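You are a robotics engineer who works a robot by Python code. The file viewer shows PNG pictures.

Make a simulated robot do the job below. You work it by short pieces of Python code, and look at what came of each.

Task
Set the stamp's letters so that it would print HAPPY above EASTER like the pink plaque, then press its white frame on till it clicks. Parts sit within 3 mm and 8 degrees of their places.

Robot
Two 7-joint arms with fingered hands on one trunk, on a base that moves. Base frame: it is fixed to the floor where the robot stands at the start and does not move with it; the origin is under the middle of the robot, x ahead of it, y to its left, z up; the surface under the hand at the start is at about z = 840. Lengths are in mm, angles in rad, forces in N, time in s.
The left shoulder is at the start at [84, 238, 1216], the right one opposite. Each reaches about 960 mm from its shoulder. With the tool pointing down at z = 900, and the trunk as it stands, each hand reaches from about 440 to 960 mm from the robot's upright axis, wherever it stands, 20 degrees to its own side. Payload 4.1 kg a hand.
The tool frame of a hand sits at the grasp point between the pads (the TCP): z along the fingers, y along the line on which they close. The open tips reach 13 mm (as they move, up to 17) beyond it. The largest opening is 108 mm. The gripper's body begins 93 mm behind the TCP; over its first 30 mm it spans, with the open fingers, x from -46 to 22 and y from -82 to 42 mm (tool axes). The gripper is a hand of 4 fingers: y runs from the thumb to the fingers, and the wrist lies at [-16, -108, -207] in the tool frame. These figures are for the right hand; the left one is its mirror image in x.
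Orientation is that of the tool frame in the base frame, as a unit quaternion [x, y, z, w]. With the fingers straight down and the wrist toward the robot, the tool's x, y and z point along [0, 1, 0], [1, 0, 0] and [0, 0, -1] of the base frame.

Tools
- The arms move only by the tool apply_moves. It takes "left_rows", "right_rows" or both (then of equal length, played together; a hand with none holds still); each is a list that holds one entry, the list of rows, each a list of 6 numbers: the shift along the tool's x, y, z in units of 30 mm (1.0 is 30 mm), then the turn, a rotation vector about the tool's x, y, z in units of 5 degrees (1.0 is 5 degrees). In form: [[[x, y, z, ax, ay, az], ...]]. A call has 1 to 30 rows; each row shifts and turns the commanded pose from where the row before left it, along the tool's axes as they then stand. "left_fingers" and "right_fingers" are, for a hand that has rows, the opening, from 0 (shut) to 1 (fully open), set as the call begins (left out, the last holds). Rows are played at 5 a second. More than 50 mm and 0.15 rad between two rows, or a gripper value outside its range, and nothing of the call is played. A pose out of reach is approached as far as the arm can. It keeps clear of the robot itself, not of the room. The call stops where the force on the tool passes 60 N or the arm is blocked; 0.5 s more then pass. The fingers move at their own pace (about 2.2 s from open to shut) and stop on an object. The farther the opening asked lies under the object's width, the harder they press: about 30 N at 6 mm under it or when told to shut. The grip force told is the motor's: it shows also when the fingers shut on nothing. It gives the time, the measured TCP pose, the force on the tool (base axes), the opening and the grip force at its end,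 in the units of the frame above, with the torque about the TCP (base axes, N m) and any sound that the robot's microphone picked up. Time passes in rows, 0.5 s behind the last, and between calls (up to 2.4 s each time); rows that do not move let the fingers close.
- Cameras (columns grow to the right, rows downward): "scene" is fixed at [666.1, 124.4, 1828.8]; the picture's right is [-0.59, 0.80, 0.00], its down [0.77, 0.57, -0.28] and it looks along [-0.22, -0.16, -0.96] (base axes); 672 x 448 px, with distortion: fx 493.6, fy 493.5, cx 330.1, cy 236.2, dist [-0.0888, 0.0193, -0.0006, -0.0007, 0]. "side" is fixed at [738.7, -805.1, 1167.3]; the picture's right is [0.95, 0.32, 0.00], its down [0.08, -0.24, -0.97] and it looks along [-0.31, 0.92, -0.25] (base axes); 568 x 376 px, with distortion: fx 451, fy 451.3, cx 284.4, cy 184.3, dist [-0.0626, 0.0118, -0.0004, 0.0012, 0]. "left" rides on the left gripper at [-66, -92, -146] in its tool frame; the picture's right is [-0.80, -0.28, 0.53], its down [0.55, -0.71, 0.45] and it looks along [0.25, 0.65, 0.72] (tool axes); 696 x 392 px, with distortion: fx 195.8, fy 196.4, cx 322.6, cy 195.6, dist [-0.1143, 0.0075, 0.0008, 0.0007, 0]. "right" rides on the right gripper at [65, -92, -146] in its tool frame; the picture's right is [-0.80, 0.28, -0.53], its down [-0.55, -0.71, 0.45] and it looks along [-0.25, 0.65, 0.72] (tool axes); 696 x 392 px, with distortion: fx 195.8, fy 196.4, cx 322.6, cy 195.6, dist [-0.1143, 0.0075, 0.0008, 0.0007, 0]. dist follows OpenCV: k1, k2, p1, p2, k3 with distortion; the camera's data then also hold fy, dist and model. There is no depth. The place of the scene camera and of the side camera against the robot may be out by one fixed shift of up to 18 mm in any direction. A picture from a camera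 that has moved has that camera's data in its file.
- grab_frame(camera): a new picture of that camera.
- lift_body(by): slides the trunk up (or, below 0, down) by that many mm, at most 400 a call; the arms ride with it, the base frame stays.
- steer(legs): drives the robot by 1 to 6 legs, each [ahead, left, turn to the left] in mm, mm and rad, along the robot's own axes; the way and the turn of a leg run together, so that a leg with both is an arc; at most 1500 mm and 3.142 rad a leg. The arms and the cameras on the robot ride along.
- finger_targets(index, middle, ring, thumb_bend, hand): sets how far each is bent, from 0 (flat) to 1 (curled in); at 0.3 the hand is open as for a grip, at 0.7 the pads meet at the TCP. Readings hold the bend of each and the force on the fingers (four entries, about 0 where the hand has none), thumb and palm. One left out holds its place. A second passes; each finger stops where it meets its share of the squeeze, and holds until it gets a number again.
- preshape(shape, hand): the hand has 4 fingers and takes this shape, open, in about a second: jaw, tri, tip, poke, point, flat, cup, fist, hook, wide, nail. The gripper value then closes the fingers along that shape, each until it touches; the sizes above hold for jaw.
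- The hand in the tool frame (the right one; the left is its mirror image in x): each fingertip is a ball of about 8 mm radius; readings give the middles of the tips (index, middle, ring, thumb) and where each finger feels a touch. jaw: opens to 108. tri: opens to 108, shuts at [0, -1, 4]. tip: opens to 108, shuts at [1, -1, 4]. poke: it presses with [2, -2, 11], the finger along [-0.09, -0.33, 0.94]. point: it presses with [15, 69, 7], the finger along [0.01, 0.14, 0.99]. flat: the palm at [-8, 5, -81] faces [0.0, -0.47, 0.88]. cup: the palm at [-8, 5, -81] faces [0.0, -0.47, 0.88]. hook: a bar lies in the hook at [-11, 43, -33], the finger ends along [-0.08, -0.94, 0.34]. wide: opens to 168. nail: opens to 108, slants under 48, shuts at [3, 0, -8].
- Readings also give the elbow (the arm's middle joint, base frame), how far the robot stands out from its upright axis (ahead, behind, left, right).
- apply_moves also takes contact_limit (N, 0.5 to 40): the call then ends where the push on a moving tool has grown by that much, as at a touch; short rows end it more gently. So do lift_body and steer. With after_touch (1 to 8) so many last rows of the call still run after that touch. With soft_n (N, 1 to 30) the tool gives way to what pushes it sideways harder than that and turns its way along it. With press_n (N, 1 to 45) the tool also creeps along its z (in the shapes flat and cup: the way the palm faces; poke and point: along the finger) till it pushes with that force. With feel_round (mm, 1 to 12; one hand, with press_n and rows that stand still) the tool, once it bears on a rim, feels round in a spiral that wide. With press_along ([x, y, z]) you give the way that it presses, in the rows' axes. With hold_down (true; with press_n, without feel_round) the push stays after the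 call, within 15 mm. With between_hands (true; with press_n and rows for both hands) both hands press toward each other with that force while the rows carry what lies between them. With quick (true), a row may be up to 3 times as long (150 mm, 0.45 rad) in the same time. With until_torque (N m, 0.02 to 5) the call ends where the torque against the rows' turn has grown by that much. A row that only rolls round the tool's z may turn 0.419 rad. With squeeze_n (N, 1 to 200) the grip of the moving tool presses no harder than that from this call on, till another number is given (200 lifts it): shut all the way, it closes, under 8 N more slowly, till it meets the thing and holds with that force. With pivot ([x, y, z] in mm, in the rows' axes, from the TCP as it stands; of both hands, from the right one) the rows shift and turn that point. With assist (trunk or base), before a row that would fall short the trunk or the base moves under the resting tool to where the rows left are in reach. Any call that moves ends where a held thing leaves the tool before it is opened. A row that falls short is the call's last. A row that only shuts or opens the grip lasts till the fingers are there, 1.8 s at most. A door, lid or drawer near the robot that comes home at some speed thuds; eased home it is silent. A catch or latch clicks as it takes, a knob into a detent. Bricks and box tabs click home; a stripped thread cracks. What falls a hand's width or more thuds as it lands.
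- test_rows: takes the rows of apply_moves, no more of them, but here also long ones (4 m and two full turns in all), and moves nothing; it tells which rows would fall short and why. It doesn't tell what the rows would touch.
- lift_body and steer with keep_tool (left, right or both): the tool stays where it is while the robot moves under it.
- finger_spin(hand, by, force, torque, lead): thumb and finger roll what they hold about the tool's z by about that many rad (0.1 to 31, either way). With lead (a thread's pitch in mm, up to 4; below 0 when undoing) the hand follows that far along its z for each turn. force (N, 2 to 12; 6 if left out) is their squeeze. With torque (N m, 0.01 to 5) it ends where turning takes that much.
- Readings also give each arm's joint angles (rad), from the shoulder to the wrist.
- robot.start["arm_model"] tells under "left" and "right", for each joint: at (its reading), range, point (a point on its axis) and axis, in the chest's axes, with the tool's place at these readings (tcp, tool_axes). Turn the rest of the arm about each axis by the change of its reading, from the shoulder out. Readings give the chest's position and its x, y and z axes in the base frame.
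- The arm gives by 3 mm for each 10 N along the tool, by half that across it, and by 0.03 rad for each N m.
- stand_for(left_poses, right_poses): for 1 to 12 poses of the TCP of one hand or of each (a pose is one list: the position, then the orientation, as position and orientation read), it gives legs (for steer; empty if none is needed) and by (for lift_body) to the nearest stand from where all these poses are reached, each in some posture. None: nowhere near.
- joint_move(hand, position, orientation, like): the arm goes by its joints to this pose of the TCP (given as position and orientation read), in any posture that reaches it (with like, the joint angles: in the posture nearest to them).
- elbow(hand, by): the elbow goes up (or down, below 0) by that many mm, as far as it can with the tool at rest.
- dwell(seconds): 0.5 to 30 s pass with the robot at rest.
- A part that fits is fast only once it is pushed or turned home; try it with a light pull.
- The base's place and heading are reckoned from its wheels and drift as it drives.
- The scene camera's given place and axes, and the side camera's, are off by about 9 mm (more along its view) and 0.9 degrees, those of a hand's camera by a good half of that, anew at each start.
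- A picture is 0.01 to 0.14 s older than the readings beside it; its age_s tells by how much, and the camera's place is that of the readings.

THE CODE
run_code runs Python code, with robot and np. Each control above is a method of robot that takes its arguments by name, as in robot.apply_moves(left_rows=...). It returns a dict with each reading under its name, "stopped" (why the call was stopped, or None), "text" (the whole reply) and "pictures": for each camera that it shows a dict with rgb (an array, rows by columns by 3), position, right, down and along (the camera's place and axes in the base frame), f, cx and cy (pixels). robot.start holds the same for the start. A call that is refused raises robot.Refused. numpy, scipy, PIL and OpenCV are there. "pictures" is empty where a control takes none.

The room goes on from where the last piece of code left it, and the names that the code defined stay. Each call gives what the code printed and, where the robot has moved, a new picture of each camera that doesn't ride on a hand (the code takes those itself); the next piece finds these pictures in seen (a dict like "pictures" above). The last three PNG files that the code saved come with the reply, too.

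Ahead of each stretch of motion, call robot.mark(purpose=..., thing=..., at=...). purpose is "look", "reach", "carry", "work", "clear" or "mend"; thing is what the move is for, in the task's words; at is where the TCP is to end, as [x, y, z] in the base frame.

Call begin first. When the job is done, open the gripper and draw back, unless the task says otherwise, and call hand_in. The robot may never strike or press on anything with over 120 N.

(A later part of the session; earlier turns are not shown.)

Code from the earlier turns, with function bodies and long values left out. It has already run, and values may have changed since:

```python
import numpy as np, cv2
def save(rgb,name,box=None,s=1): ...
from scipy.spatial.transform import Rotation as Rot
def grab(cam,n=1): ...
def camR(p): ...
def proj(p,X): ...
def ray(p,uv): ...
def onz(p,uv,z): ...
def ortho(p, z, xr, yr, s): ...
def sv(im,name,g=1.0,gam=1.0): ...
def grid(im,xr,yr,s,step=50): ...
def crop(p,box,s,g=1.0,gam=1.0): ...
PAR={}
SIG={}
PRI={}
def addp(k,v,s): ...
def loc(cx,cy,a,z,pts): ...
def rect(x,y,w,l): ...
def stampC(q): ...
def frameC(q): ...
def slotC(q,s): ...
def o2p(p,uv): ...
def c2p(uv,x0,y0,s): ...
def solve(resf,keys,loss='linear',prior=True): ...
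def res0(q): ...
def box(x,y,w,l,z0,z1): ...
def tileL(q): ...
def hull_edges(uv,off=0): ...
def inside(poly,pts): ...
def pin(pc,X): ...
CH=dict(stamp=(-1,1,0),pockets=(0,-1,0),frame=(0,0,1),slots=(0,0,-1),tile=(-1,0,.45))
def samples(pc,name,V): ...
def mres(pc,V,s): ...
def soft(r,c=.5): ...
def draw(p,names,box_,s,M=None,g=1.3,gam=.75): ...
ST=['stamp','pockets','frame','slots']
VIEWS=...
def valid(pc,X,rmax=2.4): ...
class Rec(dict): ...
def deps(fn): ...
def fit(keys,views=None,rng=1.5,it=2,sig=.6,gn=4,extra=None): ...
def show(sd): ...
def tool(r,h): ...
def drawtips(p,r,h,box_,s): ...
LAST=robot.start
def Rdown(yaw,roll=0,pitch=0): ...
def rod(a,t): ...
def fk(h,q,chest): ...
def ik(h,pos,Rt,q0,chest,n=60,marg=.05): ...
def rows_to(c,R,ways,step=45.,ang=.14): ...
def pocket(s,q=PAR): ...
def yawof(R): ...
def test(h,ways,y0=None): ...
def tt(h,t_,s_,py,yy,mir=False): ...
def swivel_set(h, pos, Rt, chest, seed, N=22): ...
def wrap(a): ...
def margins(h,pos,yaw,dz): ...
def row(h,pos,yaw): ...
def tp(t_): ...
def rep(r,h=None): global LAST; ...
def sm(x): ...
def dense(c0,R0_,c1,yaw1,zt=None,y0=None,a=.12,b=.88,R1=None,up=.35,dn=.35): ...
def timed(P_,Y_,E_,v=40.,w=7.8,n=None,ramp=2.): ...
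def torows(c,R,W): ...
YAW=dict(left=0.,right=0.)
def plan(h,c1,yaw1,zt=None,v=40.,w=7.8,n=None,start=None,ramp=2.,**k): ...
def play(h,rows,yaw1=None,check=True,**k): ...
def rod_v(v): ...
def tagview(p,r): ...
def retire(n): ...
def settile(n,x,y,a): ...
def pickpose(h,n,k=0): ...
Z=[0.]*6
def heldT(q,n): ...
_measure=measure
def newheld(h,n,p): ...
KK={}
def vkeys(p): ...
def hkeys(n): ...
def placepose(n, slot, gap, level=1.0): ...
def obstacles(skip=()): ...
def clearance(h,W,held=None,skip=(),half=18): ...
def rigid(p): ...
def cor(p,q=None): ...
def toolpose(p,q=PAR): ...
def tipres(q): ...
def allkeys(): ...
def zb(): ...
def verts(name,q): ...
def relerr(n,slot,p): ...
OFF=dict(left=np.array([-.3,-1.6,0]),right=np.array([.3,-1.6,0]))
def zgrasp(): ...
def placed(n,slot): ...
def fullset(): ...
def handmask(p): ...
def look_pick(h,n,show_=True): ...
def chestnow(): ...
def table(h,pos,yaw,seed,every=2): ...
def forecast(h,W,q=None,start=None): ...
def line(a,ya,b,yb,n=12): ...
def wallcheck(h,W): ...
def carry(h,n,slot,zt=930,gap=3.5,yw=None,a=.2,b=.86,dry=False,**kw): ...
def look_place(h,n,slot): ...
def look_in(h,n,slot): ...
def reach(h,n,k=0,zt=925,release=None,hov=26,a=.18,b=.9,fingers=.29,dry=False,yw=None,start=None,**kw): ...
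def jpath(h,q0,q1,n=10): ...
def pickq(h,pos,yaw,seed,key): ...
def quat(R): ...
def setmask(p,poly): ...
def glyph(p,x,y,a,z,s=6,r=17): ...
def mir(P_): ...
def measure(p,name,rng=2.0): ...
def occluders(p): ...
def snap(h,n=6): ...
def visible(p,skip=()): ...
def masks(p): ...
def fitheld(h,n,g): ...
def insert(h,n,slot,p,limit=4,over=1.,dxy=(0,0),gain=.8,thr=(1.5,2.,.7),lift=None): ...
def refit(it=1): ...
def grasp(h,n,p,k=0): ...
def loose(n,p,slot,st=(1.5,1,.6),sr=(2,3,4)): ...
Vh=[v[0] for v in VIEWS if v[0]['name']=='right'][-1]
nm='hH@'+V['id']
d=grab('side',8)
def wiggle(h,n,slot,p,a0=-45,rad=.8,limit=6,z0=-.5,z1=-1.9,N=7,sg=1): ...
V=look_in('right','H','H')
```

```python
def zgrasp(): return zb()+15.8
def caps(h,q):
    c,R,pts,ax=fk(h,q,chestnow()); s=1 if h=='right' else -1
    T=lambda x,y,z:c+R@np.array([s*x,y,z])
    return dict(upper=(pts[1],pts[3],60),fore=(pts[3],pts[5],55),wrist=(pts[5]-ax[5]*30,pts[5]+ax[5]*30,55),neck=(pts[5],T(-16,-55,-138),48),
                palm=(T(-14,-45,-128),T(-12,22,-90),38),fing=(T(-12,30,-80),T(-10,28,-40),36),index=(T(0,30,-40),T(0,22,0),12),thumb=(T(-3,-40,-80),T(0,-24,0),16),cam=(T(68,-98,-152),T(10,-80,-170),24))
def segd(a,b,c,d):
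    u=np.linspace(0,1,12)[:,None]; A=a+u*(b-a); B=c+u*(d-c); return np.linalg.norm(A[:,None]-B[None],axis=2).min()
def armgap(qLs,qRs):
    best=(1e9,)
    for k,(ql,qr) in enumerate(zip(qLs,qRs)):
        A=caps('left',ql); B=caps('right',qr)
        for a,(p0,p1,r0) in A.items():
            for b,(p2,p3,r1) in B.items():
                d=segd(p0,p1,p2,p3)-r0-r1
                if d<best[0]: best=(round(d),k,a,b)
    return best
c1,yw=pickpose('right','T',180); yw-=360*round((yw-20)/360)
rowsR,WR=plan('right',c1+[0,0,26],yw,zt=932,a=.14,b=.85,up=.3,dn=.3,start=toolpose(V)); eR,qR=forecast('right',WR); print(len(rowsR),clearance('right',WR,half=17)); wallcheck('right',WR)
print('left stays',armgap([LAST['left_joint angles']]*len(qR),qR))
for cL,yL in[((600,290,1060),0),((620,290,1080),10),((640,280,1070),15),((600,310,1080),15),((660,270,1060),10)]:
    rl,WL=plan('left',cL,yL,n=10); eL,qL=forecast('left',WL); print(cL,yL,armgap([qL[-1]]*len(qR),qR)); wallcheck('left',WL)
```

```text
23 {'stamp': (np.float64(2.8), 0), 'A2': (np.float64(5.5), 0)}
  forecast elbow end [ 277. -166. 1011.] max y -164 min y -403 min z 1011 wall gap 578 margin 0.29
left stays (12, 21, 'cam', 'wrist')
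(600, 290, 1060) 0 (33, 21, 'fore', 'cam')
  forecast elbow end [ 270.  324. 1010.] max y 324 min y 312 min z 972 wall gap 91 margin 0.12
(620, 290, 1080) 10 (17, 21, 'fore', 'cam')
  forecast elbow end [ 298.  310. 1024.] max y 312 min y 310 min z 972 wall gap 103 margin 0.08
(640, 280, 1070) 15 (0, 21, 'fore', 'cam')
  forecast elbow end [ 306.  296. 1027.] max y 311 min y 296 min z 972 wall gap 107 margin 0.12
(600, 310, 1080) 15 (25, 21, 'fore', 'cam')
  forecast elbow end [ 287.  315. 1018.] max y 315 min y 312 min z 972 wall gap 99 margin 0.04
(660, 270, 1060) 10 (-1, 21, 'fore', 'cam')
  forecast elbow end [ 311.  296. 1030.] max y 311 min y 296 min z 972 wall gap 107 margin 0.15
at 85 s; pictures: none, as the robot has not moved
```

```python
for dy,dz in[(0,26),(0,58),(20,58),(40,58),(60,58),(90,58)]:
    print(dy,dz,test('right',[(pocket('H')+[0,0,50],174),(c1+[0,-100,58],50),(c1+[0,dy,dz],20)],y0=174))
```

```text
0 26 (5, 'every row is in reach / right ')
0 58 (5, 'every row is in reach / right ')
20 58 (5, 'right hand would fall short: row 5 (row 5: the arm would meet the other arm; short by 4.0 mm and 0.017 rad; the last pose is in reach with the trunk moved by 50.0 mm; with assist the robot looks for a place from which the rows are in reach) / right ')
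40 58 (5, 'right hand would fall short: row 5 (row 5: the arm would meet the other arm; short by 19.0 mm and 0.07 rad; the last pose is in reach with the trunk moved by 50.0 mm; with assist the robot looks for a place from which the rows are in reach) / right ')
60 58 (5, 'right hand would fall short: row 5 (row 5: the arm would meet the other arm; short by 35.0 mm and 0.122 rad; the last pose is in reach with the trunk moved by 50.0 mm; with assist the robot looks for a place from which the rows are in reach) / right ')
90 58 (5, 'right hand would fall short: row 5 (row 5: the arm would meet the other arm; short by 59.0 mm and 0.175 rad; the last pose is in reach with the trunk moved by -300.0 mm; with assist the robot looks for a place from which the rows are in reach) / right ')
at 85 s; pictures: scene, side
```

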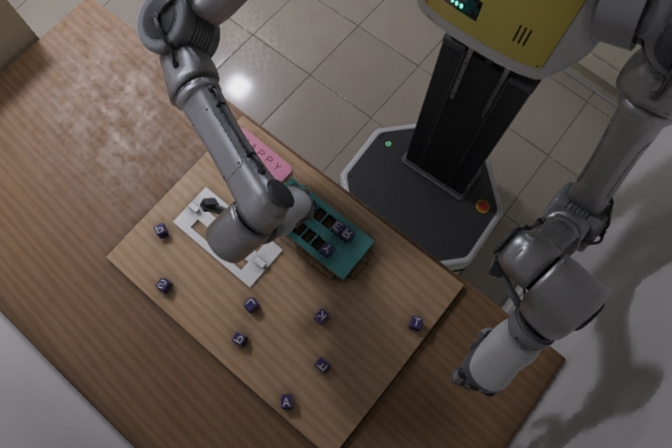

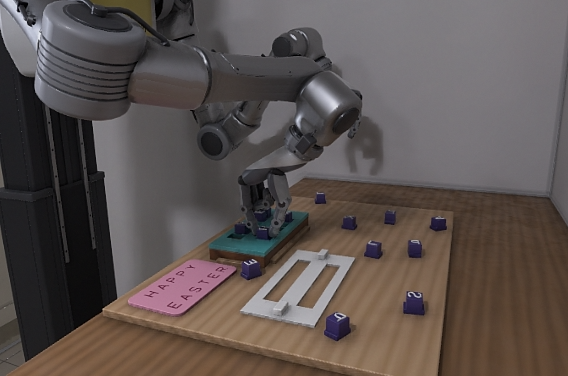

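```python
placed('H','H')
c,R=toolpose(V)
rowsR,WR=plan('right',c1+[0,0,25],yw,zt=932,a=.16,b=.92,up=.25,dn=.45,start=(c+[0,0,1.5],R)); eR,qR=forecast('right',WR)
print(len(rowsR),clearance('right',WR,half=17),armgap([LAST['left_joint angles']]*len(qR),qR))
robot.mark(purpose='reach',thing='letter T',at=c1.tolist())
r=play('right',[[0,0,-1.5/30,0,0,0],Z]+rowsR,yw,fingers=.29)
V=look_pick('right','T')
```

```text
23 {'stamp': (np.float64(2.8), 0), 'A2': (np.float64(5.5), 0), 'H': (np.float64(5.4), 0)} (16, 22, 'cam', 'wrist')
t 90.2 stopped: None
  right [495.4 187.3 896.3] yaw 19.12 tilt [-0.04 -0.25] F [-0.4, 0.7, -0.3] w 32.0 g 0.1 
    q [0.579, -0.044, -1.183, 1.613, -0.051, -1.489, 1.065] el [283.2, -174.4, 1023.8] 
    tips [[-0.4, 24.2, 5.6], [-8.4, -4.2, -51.0], [-26.8, -7.7, -59.5], [-1.9, -24.2, 3.6]] [0.0, 0.0, 0.1, 0.0, 0.0, 0.0]
  # right joints allow a turn about the tool's z of: [0.175, -2.793]
  # stops so far: 1
view [0.09, -1.54, 0.55, 0.15, -0.07, 0.17] tile [ 494.28  186.9  -160.35] -> [494.36, 186.96, -160.34]
at 90 s; pictures: scene, side, a.png
```

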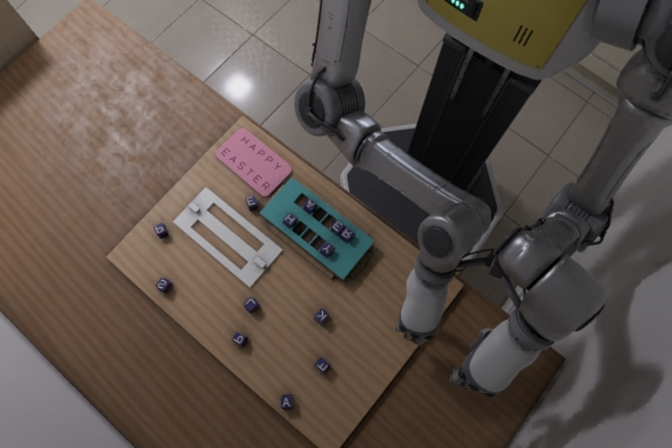

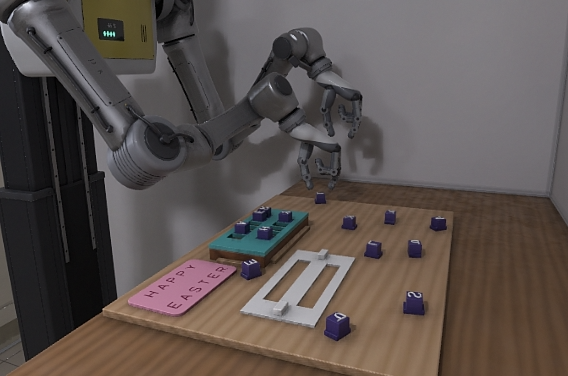

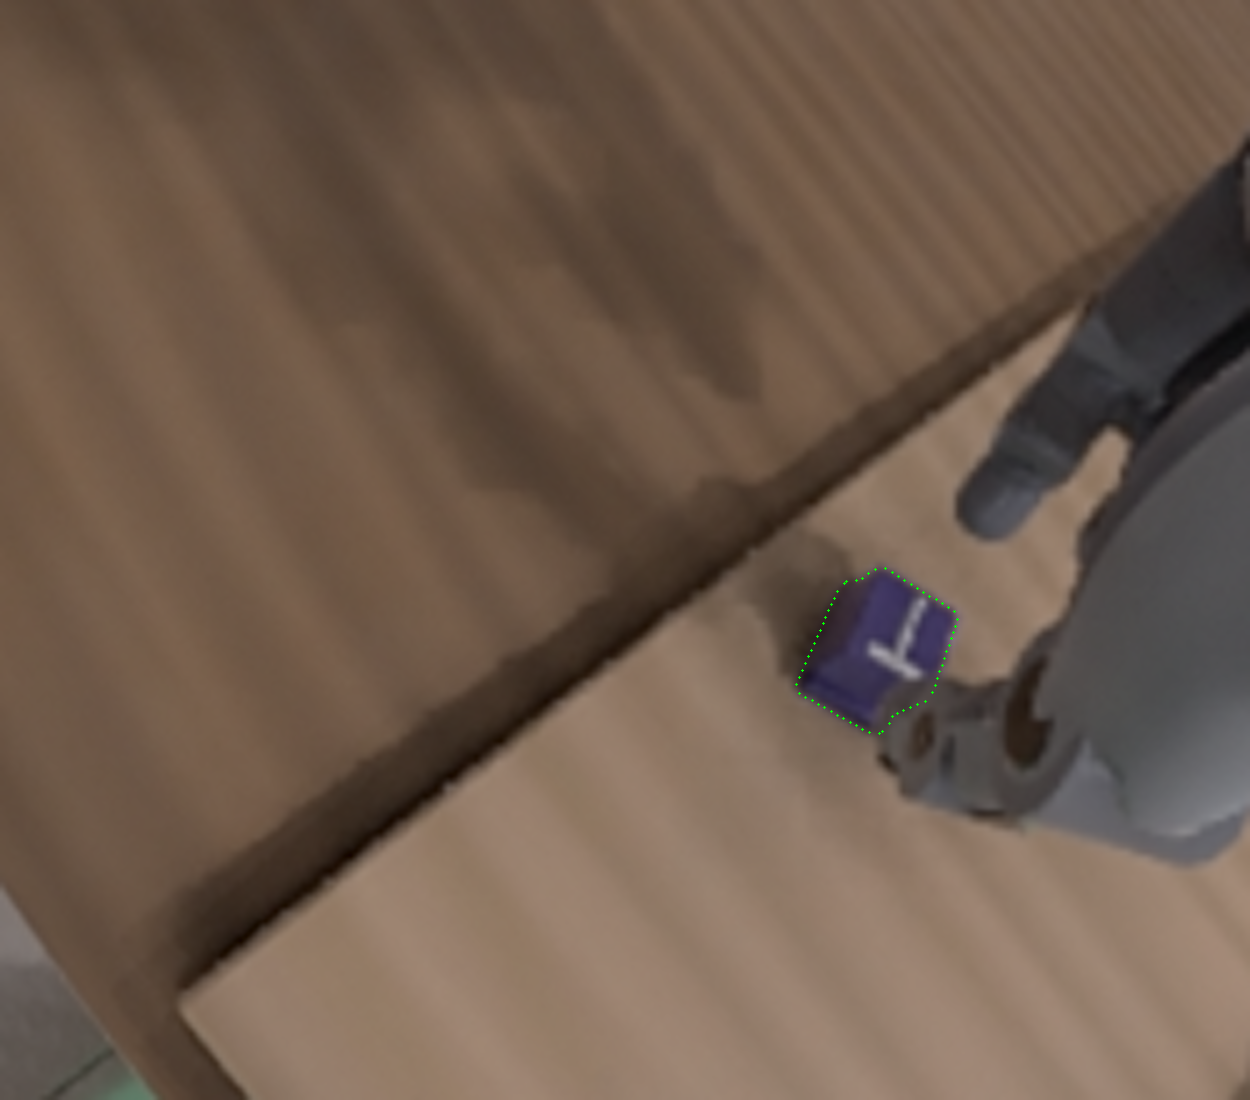

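```python
def grasp(h,n,p,k=0):
    c1,yw=pickpose(h,n,k); yw+=360*round((YAW[h]-yw)/360)
    rows,W=plan(h,c1,yw,v=11,ramp=1,start=toolpose(p),zt=toolpose(p)[0][2],a=0,b=.5,dn=1.)
    r=play(h,rows,yw)
    if abs(np.array(r[h+'_ft_force'])).max()>4: raise RuntimeError('force')
    r=play(h,[Z],check=False,fingers=0.,squeeze_n=14)
    if not 13<r[h+'_gripper_width']<23: raise RuntimeError('grip')
    g=snap(h); g['full']=fullset(); masks(g)
    fit(vkeys(g),[(g,ST+visible(g,[n]))],rng=2,it=2)
    sv(fitheld(h,n,g),'b.png')
    return g
g=grasp('right','T',V,180)
c1,R1_=placepose('T','T',3.5,level=0)
rows,W=plan('right',c1,177,zt=934,a=.08,b=.84,up=.42,dn=.22,start=toolpose(g)); e,qR=forecast('right',W)
print(len(rows),clearance('right',W,True,['T'],10),armgap([LAST['left_joint angles']]*len(qR),qR)); print(robot.test_rows(right_rows=[rows])['text'])
```

```text
t 91.2 stopped: None
  right [494.  186.6 872.6] yaw 19.70 tilt [-0.04 -0.25] F [-0.4, 0.2, -0.7] w 32.0 g 0.2 
    q [0.606, -0.012, -1.244, 1.574, -0.024, -1.429, 1.129] el [293.4, -185.7, 1024.8] 
    tips [[-0.4, 24.2, 5.6], [-8.4, -4.2, -51.0], [-26.8, -7.7, -59.5], [-1.9, -24.2, 3.6]] [0.0, 0.0, 0.0, 0.0, 0.1, 0.0]
  # right joints allow a turn about the tool's z of: [0.349, -2.618]
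  # stops so far: 1
t 92.7 stopped: None
  right [493.9 186.5 872.7] yaw 19.70 tilt [-0.04 -0.25] F [-0.9, -0.2, 0.0] w 14.3 g 14.1 
    q [0.606, -0.012, -1.244, 1.574, -0.024, -1.429, 1.129] el [293.4, -185.7, 1024.8] 
    tips [[1.2, 13.9, 4.1], [-8.6, -4.0, -57.1], [-26.8, -8.1, -64.9], [-0.3, -18.6, 3.6]] [13.7, 0.1, 0.0, 0.1, 13.6, 0.0]
  # right_touch: [[0.3, 8.3, 3.7], -, -, [0.2, -12.3, 2.7]]
  # right joints allow a turn about the tool's z of: [0.349, -2.618]
  # stops so far: 1
prior [1.02, 0.7, 16.08, 0.06, 0.13, 0.18] y from tips -1.55
hT_t0 1.4 ± 0.2 | hT_t1 -0.62 ± 0.42 | hT_t2 16.09 ± 0.38 | hT_r0 0.9 ± 1.7 | hT_r1 0.47 ± 0.89 | hT_r2 0.45 ± 0.96 | 
n 49 rms 0.29
23 {'E1': (np.float64(2.4), 22), 'stamp': (np.float64(8.1), 22)} (19, 0, 'cam', 'wrist')
every row is in reach
right fingertips at the last pose, as now bent (base frame): [[420.0, -65.0, 898.0], [437.0, -56.0, 959.0], [442.0, -39.0, 967.0], [451.0, -66.0, 899.0]]
at 93 s; pictures: scene, side, b.png
```

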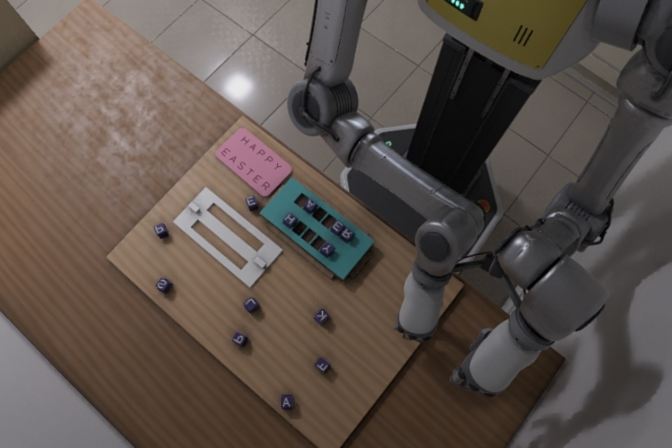

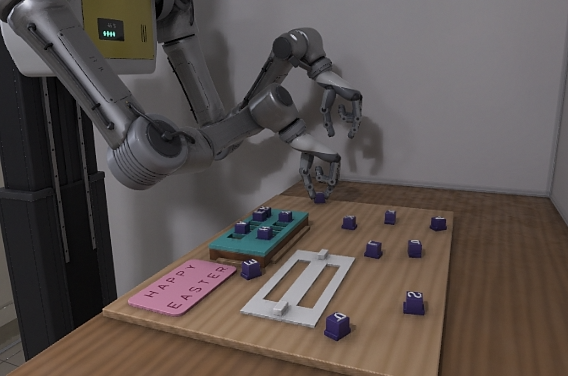

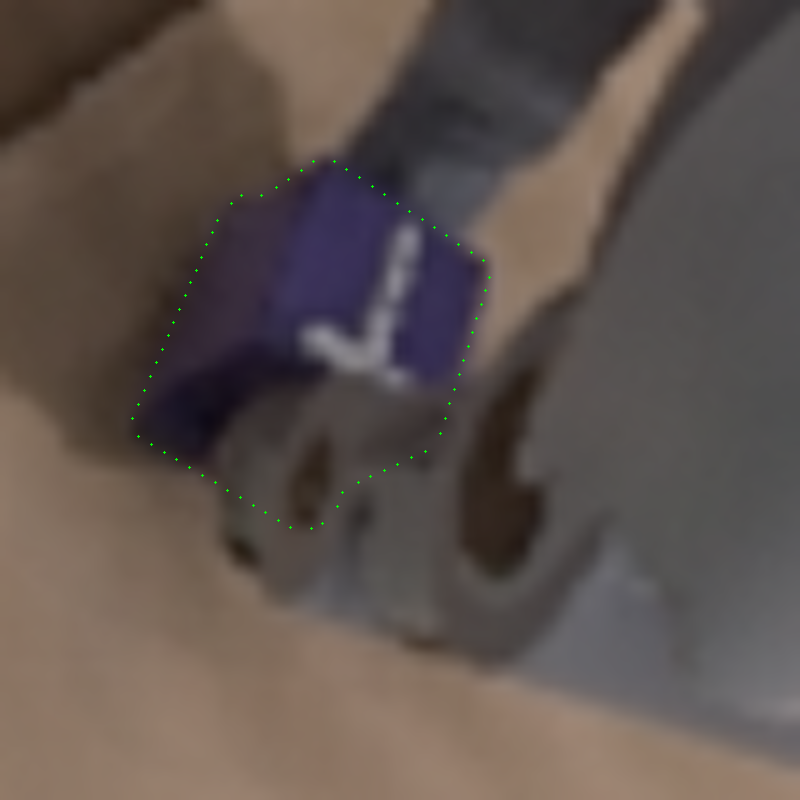

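```python
def clearance(h,W,held=None,skip=(),half=18):
    pts=[(np.array([0,s*(half+7),2.]),7.5) for s in(1,-1)]
    if held:
        t,Rh=heldT(PAR,'h'+skip[0]); pts+=[(t+Rh@np.array([x,y,0]),0) for x in(-12.8,0,12.8) for y in(-9.9,0,9.9)]
    W=[tool(LAST,h)]+list(W); best={}; O=obstacles(skip)
    for k,((a,Ra),(b,Rb)) in enumerate(zip(W[:-1],W[1:])):
        for u in np.linspace(0,1,6):
            for t,rad in pts:
                X=(a+Ra@t)*(1-u)+(b+Rb@t)*u
                for n,x,y,an,hx,hy,zt in O:
                    if X[2]-zt>25: continue
                    l_=loc(0,0,-an,0,X[:2]-[x,y])[:2]; d=np.r_[np.maximum(abs(l_)-[hx,hy],0),max(X[2]-zt,0)]
                    d=np.linalg.norm(d)-rad
                    if d<best.get(n,(15,))[0]: best[n]=(round(float(d),1),k)
    return best
kw=dict(yw=177,zt=936,a=.08,b=.82,up=.36,dn=.22)
cl=clearance('right',plan('right',c1,177,zt=936,a=.08,b=.82,up=.36,dn=.22,start=toolpose(g))[1],True,['T'],10); print(cl)
assert all(v[0]>2.5 for v in cl.values())
V=carry('right','T','T',**kw)
```

```text
{'E1': (3.3, 22), 'stamp': (3.2, 23)}
rows 24 clear {'E1': (3.3, 22), 'stamp': (3.2, 23)}
  forecast elbow end [ 429. -364. 1207.] max y -182 min y -382 min z 1022 wall gap 595 margin 0.39
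t 98.0 stopped: None
  right [432.8 -67.1 902.6] yaw 177.25 tilt [-0.17 -0.16] F [1.0, -0.1, -0.9] w 13.7 g 13.8 
    q [1.084, 0.593, -1.382, 1.836, 1.806, -1.484, -1.709] el [423.3, -362.9, 1207.2] 
    tips [[1.2, 13.9, 4.1], [-9.2, -1.8, -62.7], [-27.4, -5.0, -71.5], [-0.3, -18.6, 3.6]] [13.5, 0.0, 0.0, 0.1, 13.5, 0.0]
  # right_touch: [[1.0, 7.8, 4.2], -, -, [-0.1, -11.4, 2.6]]
  # right joints allow a turn about the tool's z of: [4.014, -2.793]
  # stops so far: 1
view [-0.68, 0.66, 0.2, -0.24, -0.17, 0.04] [np.float64(0.06), np.float64(0.06), np.float64(0.13), np.float64(0.07), np.float64(0.09), np.float64(0.03)]
hT_t0 1.65 ± 0.19 | hT_t1 -0.86 ± 0.36 | hT_t2 16.16 ± 0.32 | hT_r0 0.86 ± 1.23 | hT_r1 1.0 ± 1.08 | hT_r2 0.26 ± 0.93 | 
rel (array([1.27, 0.38, 2.71]), array([ 1.06,  0.91, -0.14]))
at 98 s; pictures: scene, side, a.png
```

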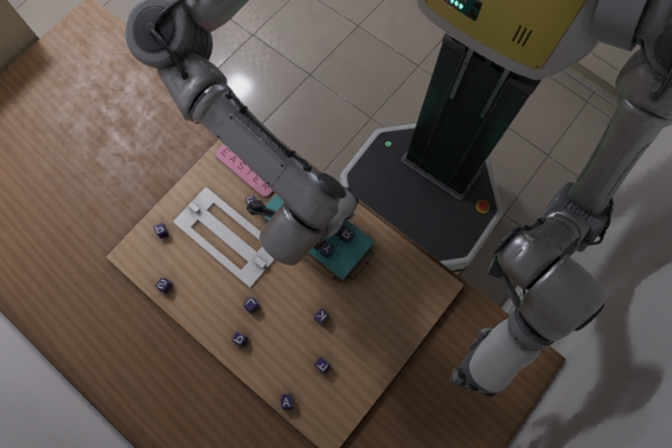

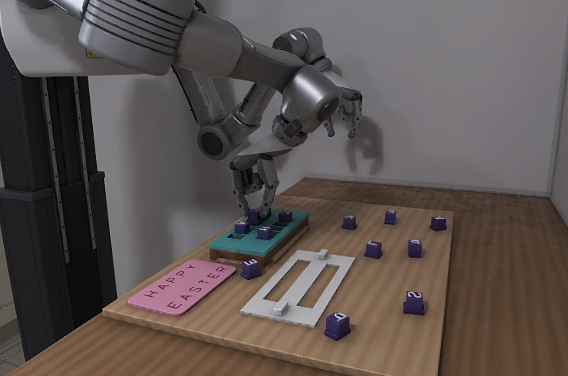

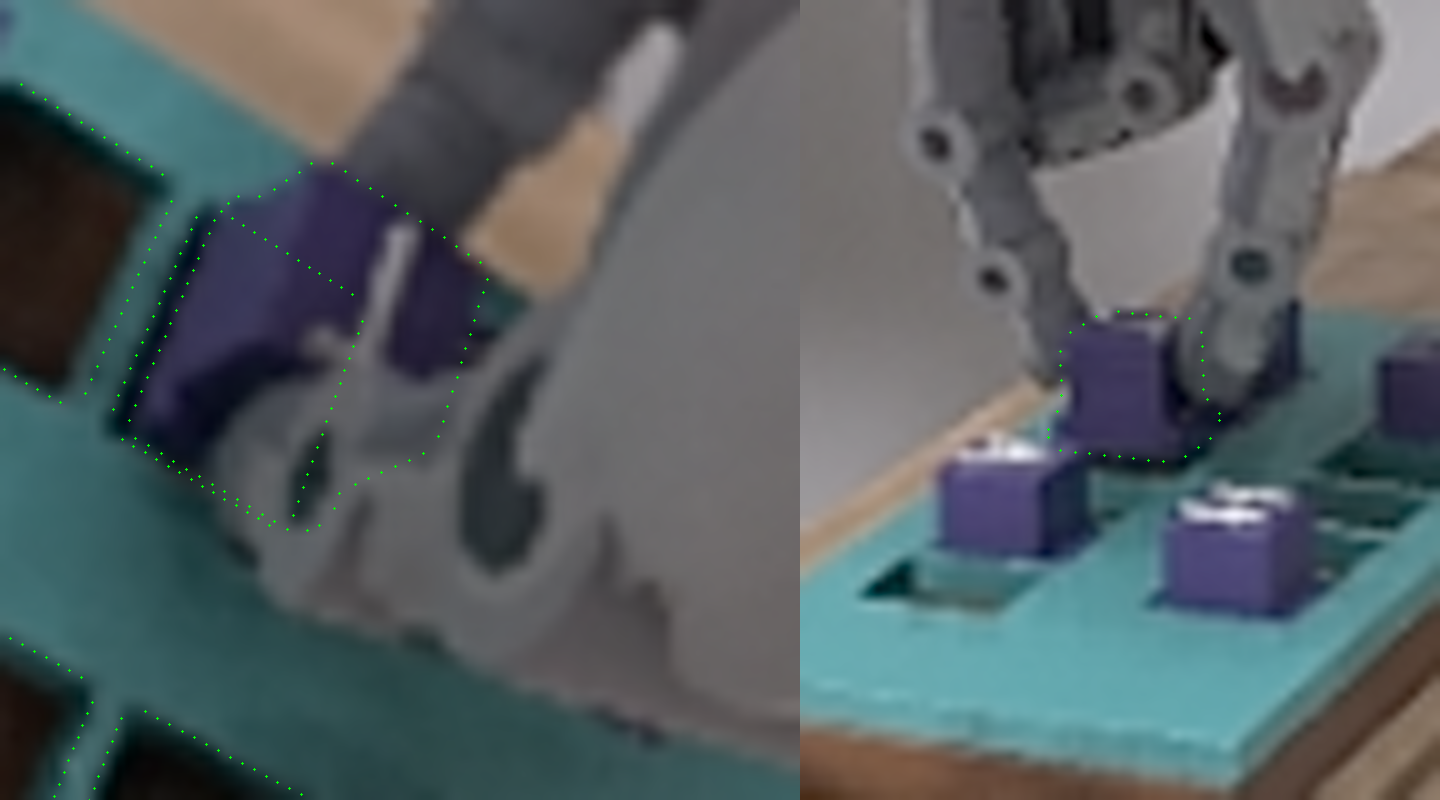

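```python
def insert2(h,n,slot,p,limit=5,dxy=(0,0),gain=.85,thr=(1.8,2.,.9),rad=.55,a0=-45,end=-6.8):
    c,R=toolpose(p); e,er=relerr(n,slot,p); t,Rh=heldT(PAR,'h'+n)
    er=np.array(er); er=np.where(abs(er)>np.array(thr),er,0)
    Ra=Rot.from_euler('z',PAR['sa']+KK.get(n,0),degrees=True).as_matrix()
    R1=rod_v(-Ra@np.radians(er))@R
    top=pocket(slot)+[dxy[0]+(1-gain)*e[0],dxy[1]+(1-gain)*e[1],0]-R1@t
    W=[top+[0,0,z] for z in(min(e[2],max(1.5,e[2]-2.5)),.6,-.4)]
    for k,z in enumerate((-.9,-1.2,-1.5,-1.8,-2.1)):
        a=np.radians(a0+72*k); W.append(top+[rad*np.cos(a),rad*np.sin(a),z])
    W+=[top+[0,0,z] for z in(-3.2,-5,end)]
    return play(h,torows(c,R,[(w,R1) for w in W]),contact_limit=limit)
r=insert2('right','T','T',V); V=look_in('right','T','T')
```

```text
t 100.7 stopped: None
  right [430.3 -66.8 892.4] yaw 177.32 tilt [-0.09 -0.24] F [-0.5, -0.1, 0.7] w 13.8 g 14.4 
    q [1.07, 0.586, -1.391, 1.826, 1.789, -1.477, -1.717] el [421.6, -363.3, 1205.1] 
    tips [[1.2, 13.9, 4.1], [-9.2, -1.8, -62.7], [-27.4, -5.0, -71.5], [-0.3, -18.6, 3.6]] [13.7, 0.0, 0.0, 0.0, 13.7, 0.0]
  # right_touch: [[0.7, 9.0, 4.3], -, -, [0.1, -12.4, 2.5]]
  # right joints allow a turn about the tool's z of: [4.014, -2.793]
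  # stops so far: 1
rel (array([-0.06, -0.27, -7.14]), array([ 1.01,  0.98, -0.17]))
at 101 s; pictures: scene, side, a.png
```

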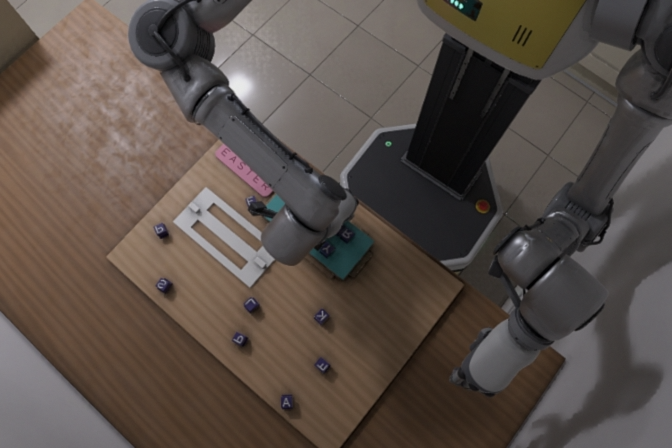

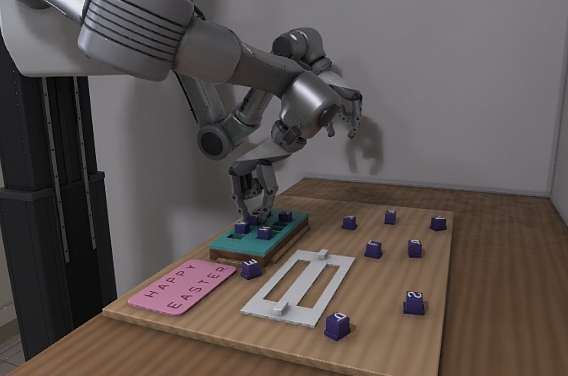

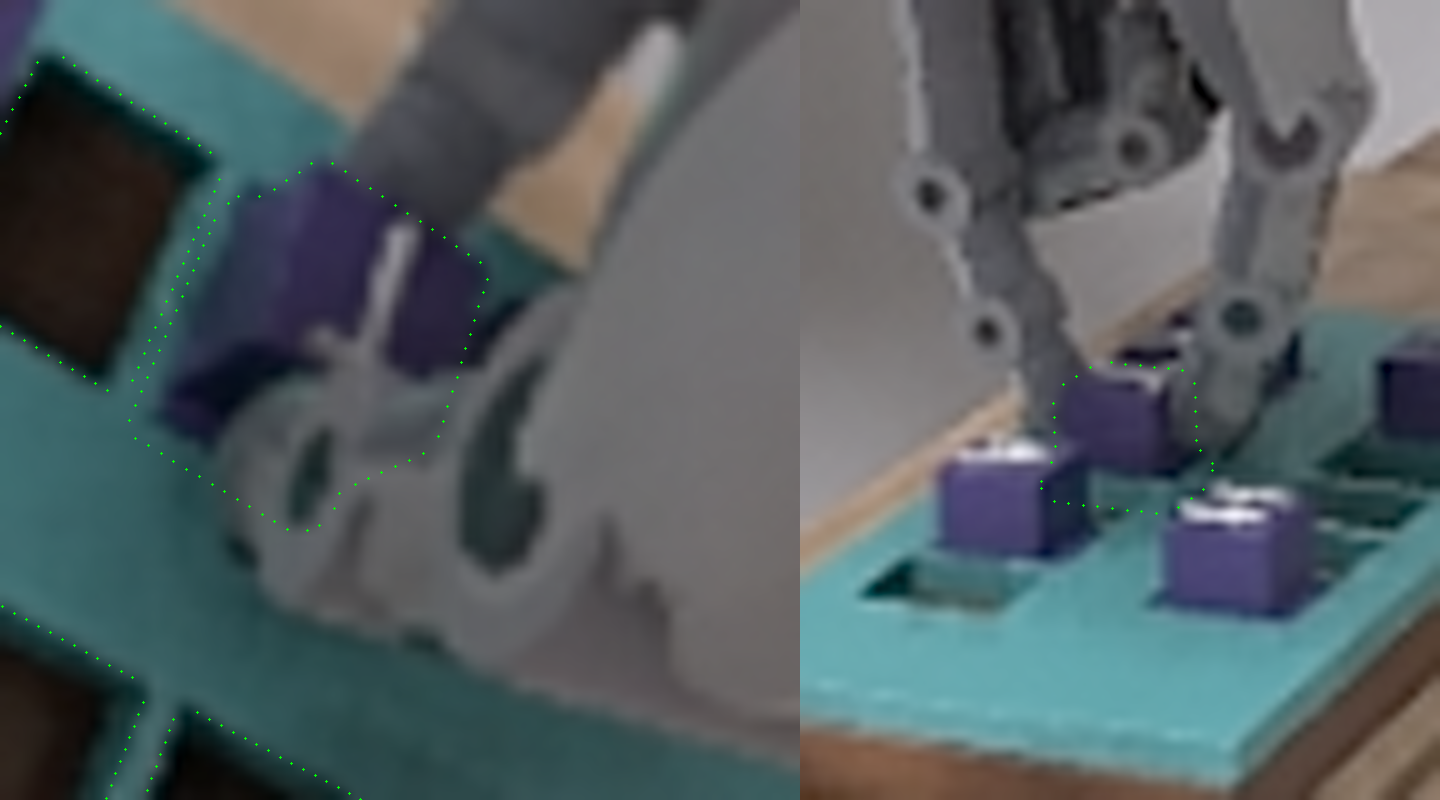

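```python
placed('T','T')
c1,yw=pickpose('right','A1',180); yw-=360*round((yw-39)/360)
kw=dict(zt=932,a=.14,b=.9,up=.24,dn=.3,start=toolpose(V))
rows,W=plan('right',c1+[0,0,26],yw,**kw); e,qR=forecast('right',W); gap=armgap([LAST['left_joint angles']]*len(qR),qR); print(gap); assert gap[0]>25
V=reach('right','A1',180,yw=39,release=True,**kw)
```

```text
(177, 20, 'fing', 'cam')
rows 21 yaw 39.06460233463952 clear {'stamp': (-1.8, 0), 'E1': (10.1, 0), 'T': (3.7, 0), 'A1': (14.4, 20)}
  forecast elbow end [ 440. -234. 1180.] max y -234 min y -369 min z 1180 wall gap 640 margin 0.51
t 106.6 stopped: None
  right [757.6  77.4 899.4] yaw 39.43 tilt [-0.05  0.15] F [-0.1, 0.3, 0.1] w 32.7 g 0.1 
    q [1.121, 0.244, -1.316, 1.049, 0.887, -0.714, 0.515] el [435.1, -231.3, 1184.3] 
    tips [[-0.4, 23.7, 4.6], [-9.8, -3.5, -51.0], [-26.7, -8.0, -59.4], [-1.9, -23.5, 3.3]] [0.1, 0.0, 0.0, 0.0, 0.0, 0.0]
  # right joints allow a turn about the tool's z of: [1.222, -0.349]
  # stops so far: 1
view [0.27, -0.56, 0.55, -0.03, 0.0, 0.11] tile [ 758.34   77.1  -140.94] -> [758.2, 77.1, -140.53]
at 107 s; pictures: scene, side, a.png
```

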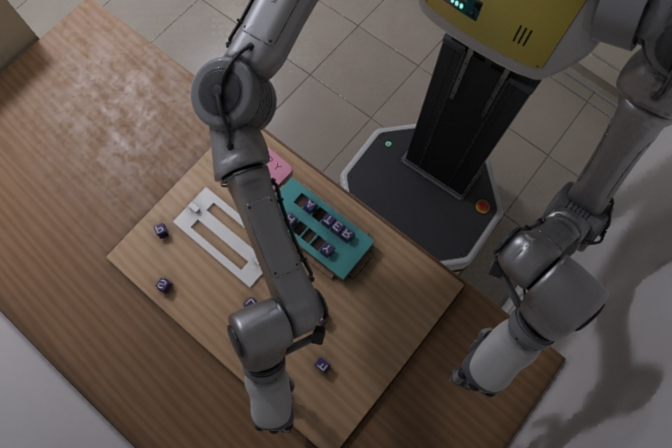

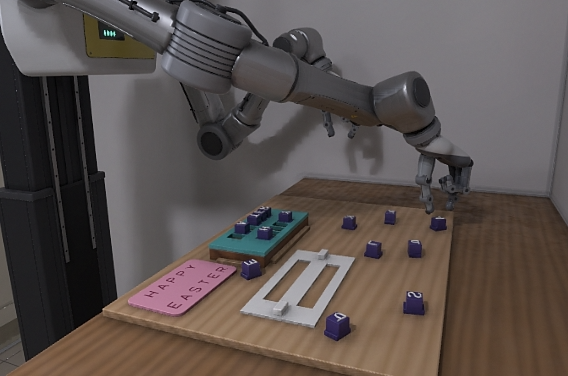

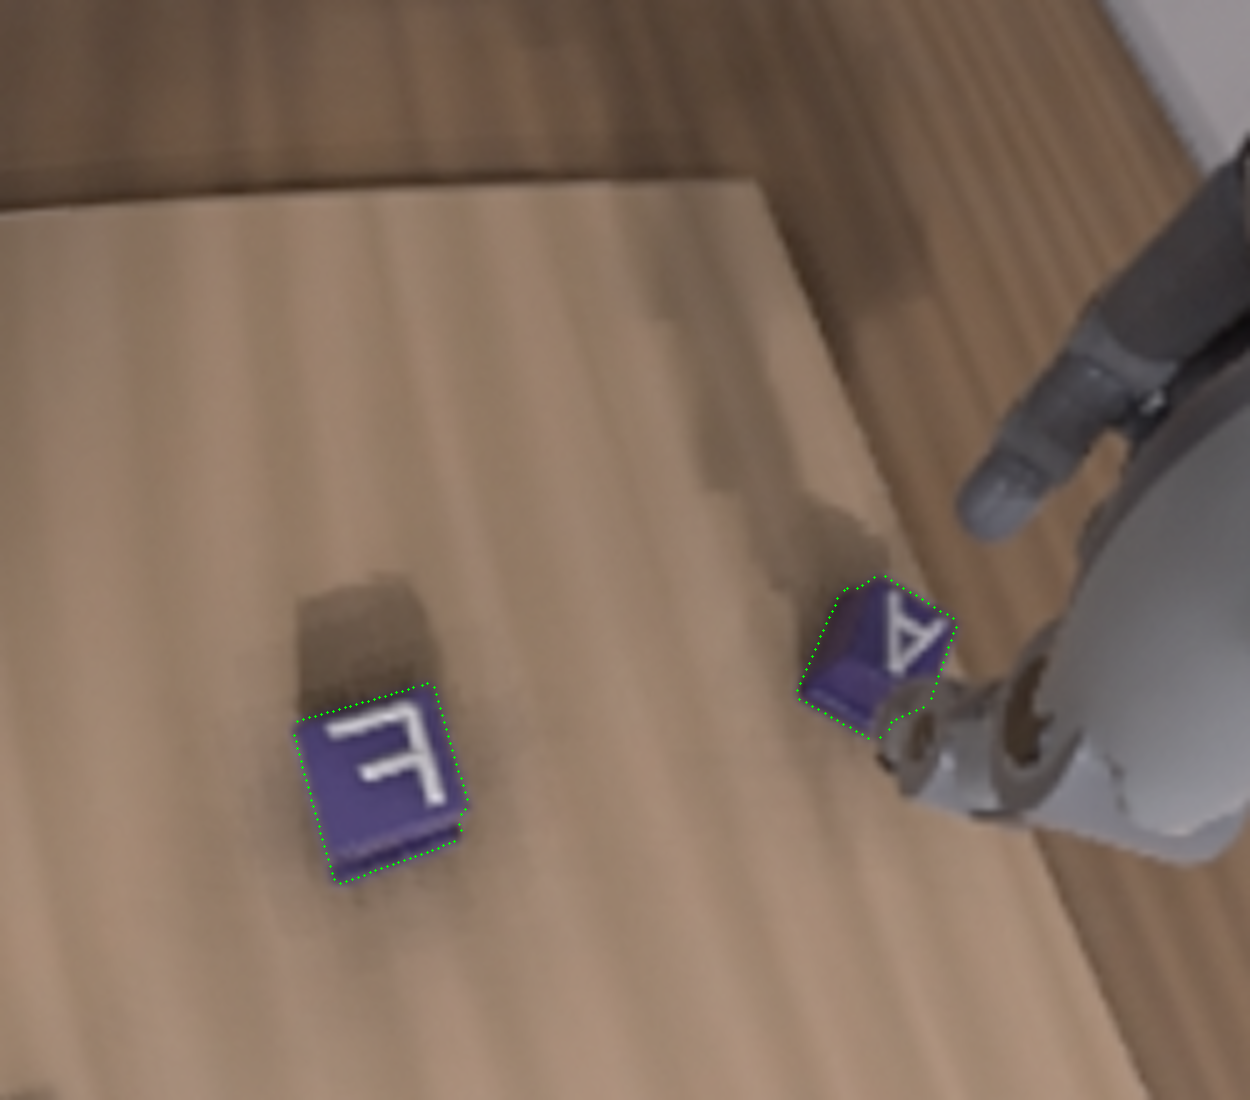

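```python
def measure(p,name,rng=2.0):
    s=_measure(p,name,rng,ch=CH['held']) if '@' in name else _measure(p,name,rng)
    if s is None or 'id' not in p: return s
    polys=[p['thumb']] if '@' in name else [p[k] for k in('thumb','hand','open') if p.get(k) is not None]
    ok=np.ones(len(s),bool)
    for poly in polys: ok&=inside(poly,s[:,3:5])<-.7
    if name in ST or '@' in name:
        for poly in occluders(p): ok&=inside(poly,s[:,3:5])<(-1.2 if name in ST else -2.)
    return s[ok] if ok.any() else None
OFF['right']=np.array([.6,0.,0])
g=grasp('right','A1',V,180)
kw=dict(zt=936,a=.12,b=.84,up=.3,dn=.2)
c1,_=placepose('A1','A_h',3.5,level=0)
cl=clearance('right',plan('right',c1,177,start=toolpose(g),**kw)[1],True,['A1'],10); print(cl)
assert all(v[0]>2.5 for v in cl.values())
V=carry('right','A1','A_h',yw=177,**kw)
```

```text
t 108.5 stopped: None
  right [760.1  75.3 873.6] yaw 39.07 tilt [0.1  0.21] F [0.2, -0.2, -0.3] w 32.7 g 0.0 
    q [1.098, 0.204, -1.325, 0.965, 0.89, -0.668, 0.48] el [428.9, -222.9, 1176.2] 
    tips [[-0.4, 23.7, 4.6], [-9.8, -3.5, -51.0], [-26.7, -8.0, -59.4], [-1.9, -23.5, 3.3]] [0.0, 0.1, 0.0, 0.1, 0.0, 0.0]
  # right joints allow a turn about the tool's z of: [1.222, -0.175]
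  # stops so far: 1
t 110.0 stopped: None
  right [760.   75.5 873.3] yaw 39.07 tilt [0.1  0.21] F [-0.7, -1.0, 0.6] w 14.8 g 14.0 
    q [1.098, 0.204, -1.325, 0.965, 0.89, -0.668, 0.48] el [427.5, -221.4, 1174.6] 
    tips [[0.6, 14.4, 4.2], [-10.3, -3.6, -56.9], [-26.2, -6.4, -65.2], [-0.3, -16.5, 2.3]] [13.5, 0.0, 0.1, 0.0, 13.3, 0.0]
  # right_touch: [[0.9, 9.2, 4.2], -, -, [0.6, -11.0, 2.7]]
  # right joints allow a turn about the tool's z of: [1.222, -0.175]
  # stops so far: 1
prior [1.22, 1.29, 15.26, -0.05, -0.23, -0.29] y from tips -0.25
hA1_t0 1.67 ± 0.21 | hA1_t1 -0.28 ± 0.38 | hA1_t2 15.36 ± 0.38 | hA1_r0 0.29 ± 1.61 | hA1_r1 -0.66 ± 0.88 | hA1_r2 -0.85 ± 0.99 | 
n 48 rms 0.31
{'H': (3.9, 21), 'stamp': (3.3, 21), 'A2': (13.6, 21)}
rows 22 clear {'H': (3.9, 21), 'stamp': (3.3, 21), 'A2': (13.6, 21)}
  forecast elbow end [ 428. -378. 1219.] max y -227 min y -384 min z 1173 wall gap 634 margin 0.45
t 115.7 stopped: None
  right [ 479.6 -102.8  903.2] yaw 176.03 tilt [0.09 0.24] F [-0.4, 0.1, 0.4] w 13.8 g 14.6 
    q [1.096, 0.632, -1.358, 1.717, 1.834, -1.539, -1.833] el [423.6, -379.0, 1221.2] 
    tips [[0.6, 14.4, 4.2], [-8.5, -1.6, -62.7], [-26.8, -4.1, -71.0], [-0.2, -16.2, 3.4]] [13.5, 0.1, 0.0, 0.0, 13.7, 0.0]
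  # right_touch: [[-0.2, 9.4, 4.3], -, -, [0.2, -10.3, 2.9]]
  # right joints allow a turn about the tool's z of: [4.014, -2.618]
  # stops so far: 1
view [0.26, 0.3, 0.81, -0.14, 0.21, 0.07] [np.float64(0.1), np.float64(0.08), np.float64(0.13), np.float64(0.06), np.float64(0.09), np.float64(0.03)]
hA1_t0 1.56 ± 0.27 | hA1_t1 -0.26 ± 0.31 | hA1_t2 15.42 ± 0.32 | hA1_r0 -0.05 ± 1.19 | hA1_r1 -1.47 ± 1.22 | hA1_r2 -0.21 ± 1.05 | 
rel (array([1.53, 1.27, 4.73]), array([-0.98, -0.11, -0.85]))
at 116 s; pictures: scene, side, b.png, a.png
```

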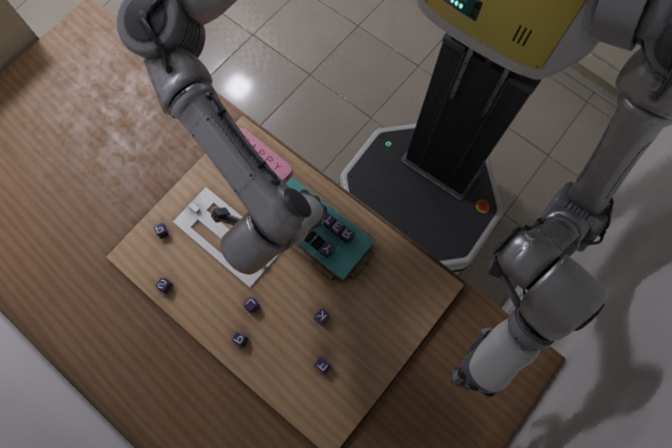

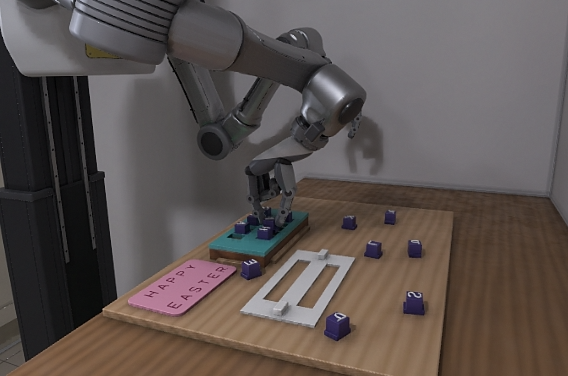

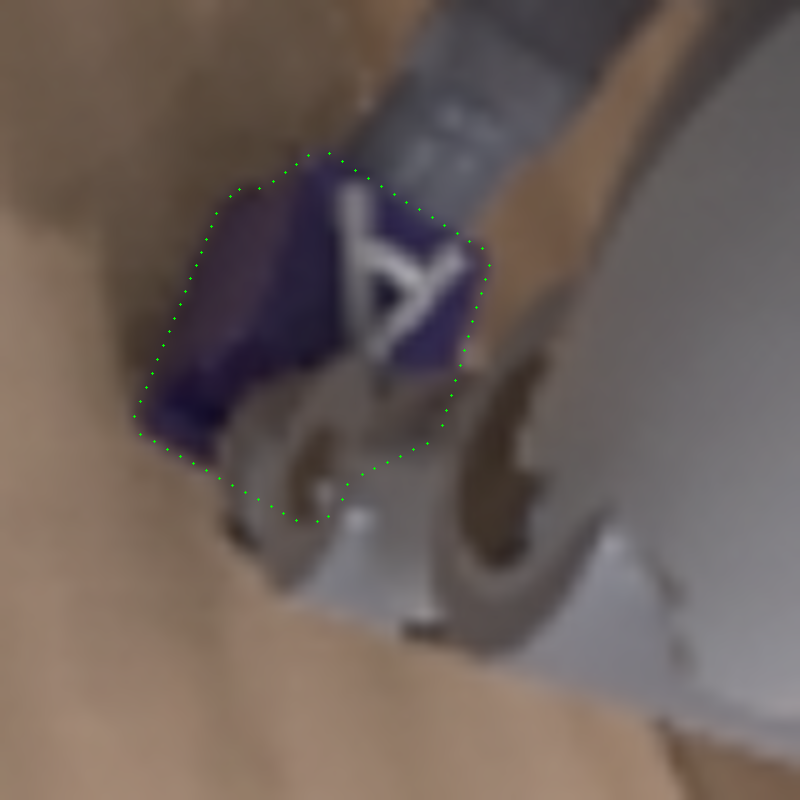

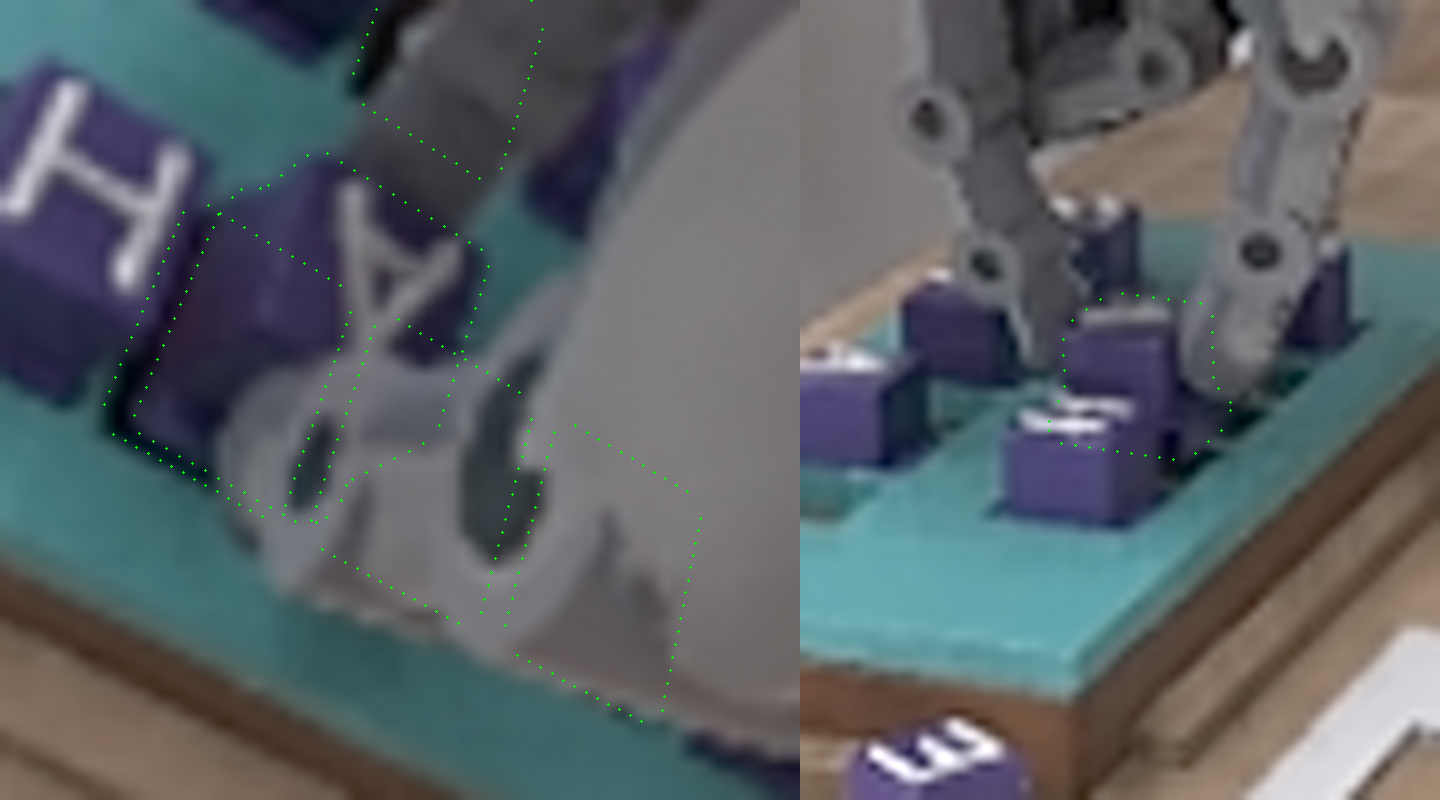

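```python
r=insert2('right','A1','A_h',V,end=-6.4); V=look_in('right','A1','A_h')
```

```text
t 118.4 stopped: None
  right [ 480.  -101.3  893.4] yaw 176.03 tilt [0.09 0.24] F [1.3, -0.6, 1.9] w 13.9 g 14.2 
    q [1.082, 0.623, -1.365, 1.702, 1.82, -1.532, -1.843] el [422.7, -374.1, 1217.0] 
    tips [[0.6, 14.4, 4.2], [-8.6, -2.1, -64.6], [-26.8, -4.1, -71.0], [-0.2, -16.2, 3.4]] [13.3, 0.0, 0.0, 0.1, 14.2, 0.0]
  # right_touch: [[-0.6, 9.0, 3.9], -, -, [0.1, -10.2, 2.8]]
  # right joints allow a turn about the tool's z of: [4.189, -2.618]
  # stops so far: 1
rel (array([ 0.79,  0.74, -5.65]), array([-0.99, -0.13, -0.88]))
at 118 s; pictures: scene, side, a.png
```

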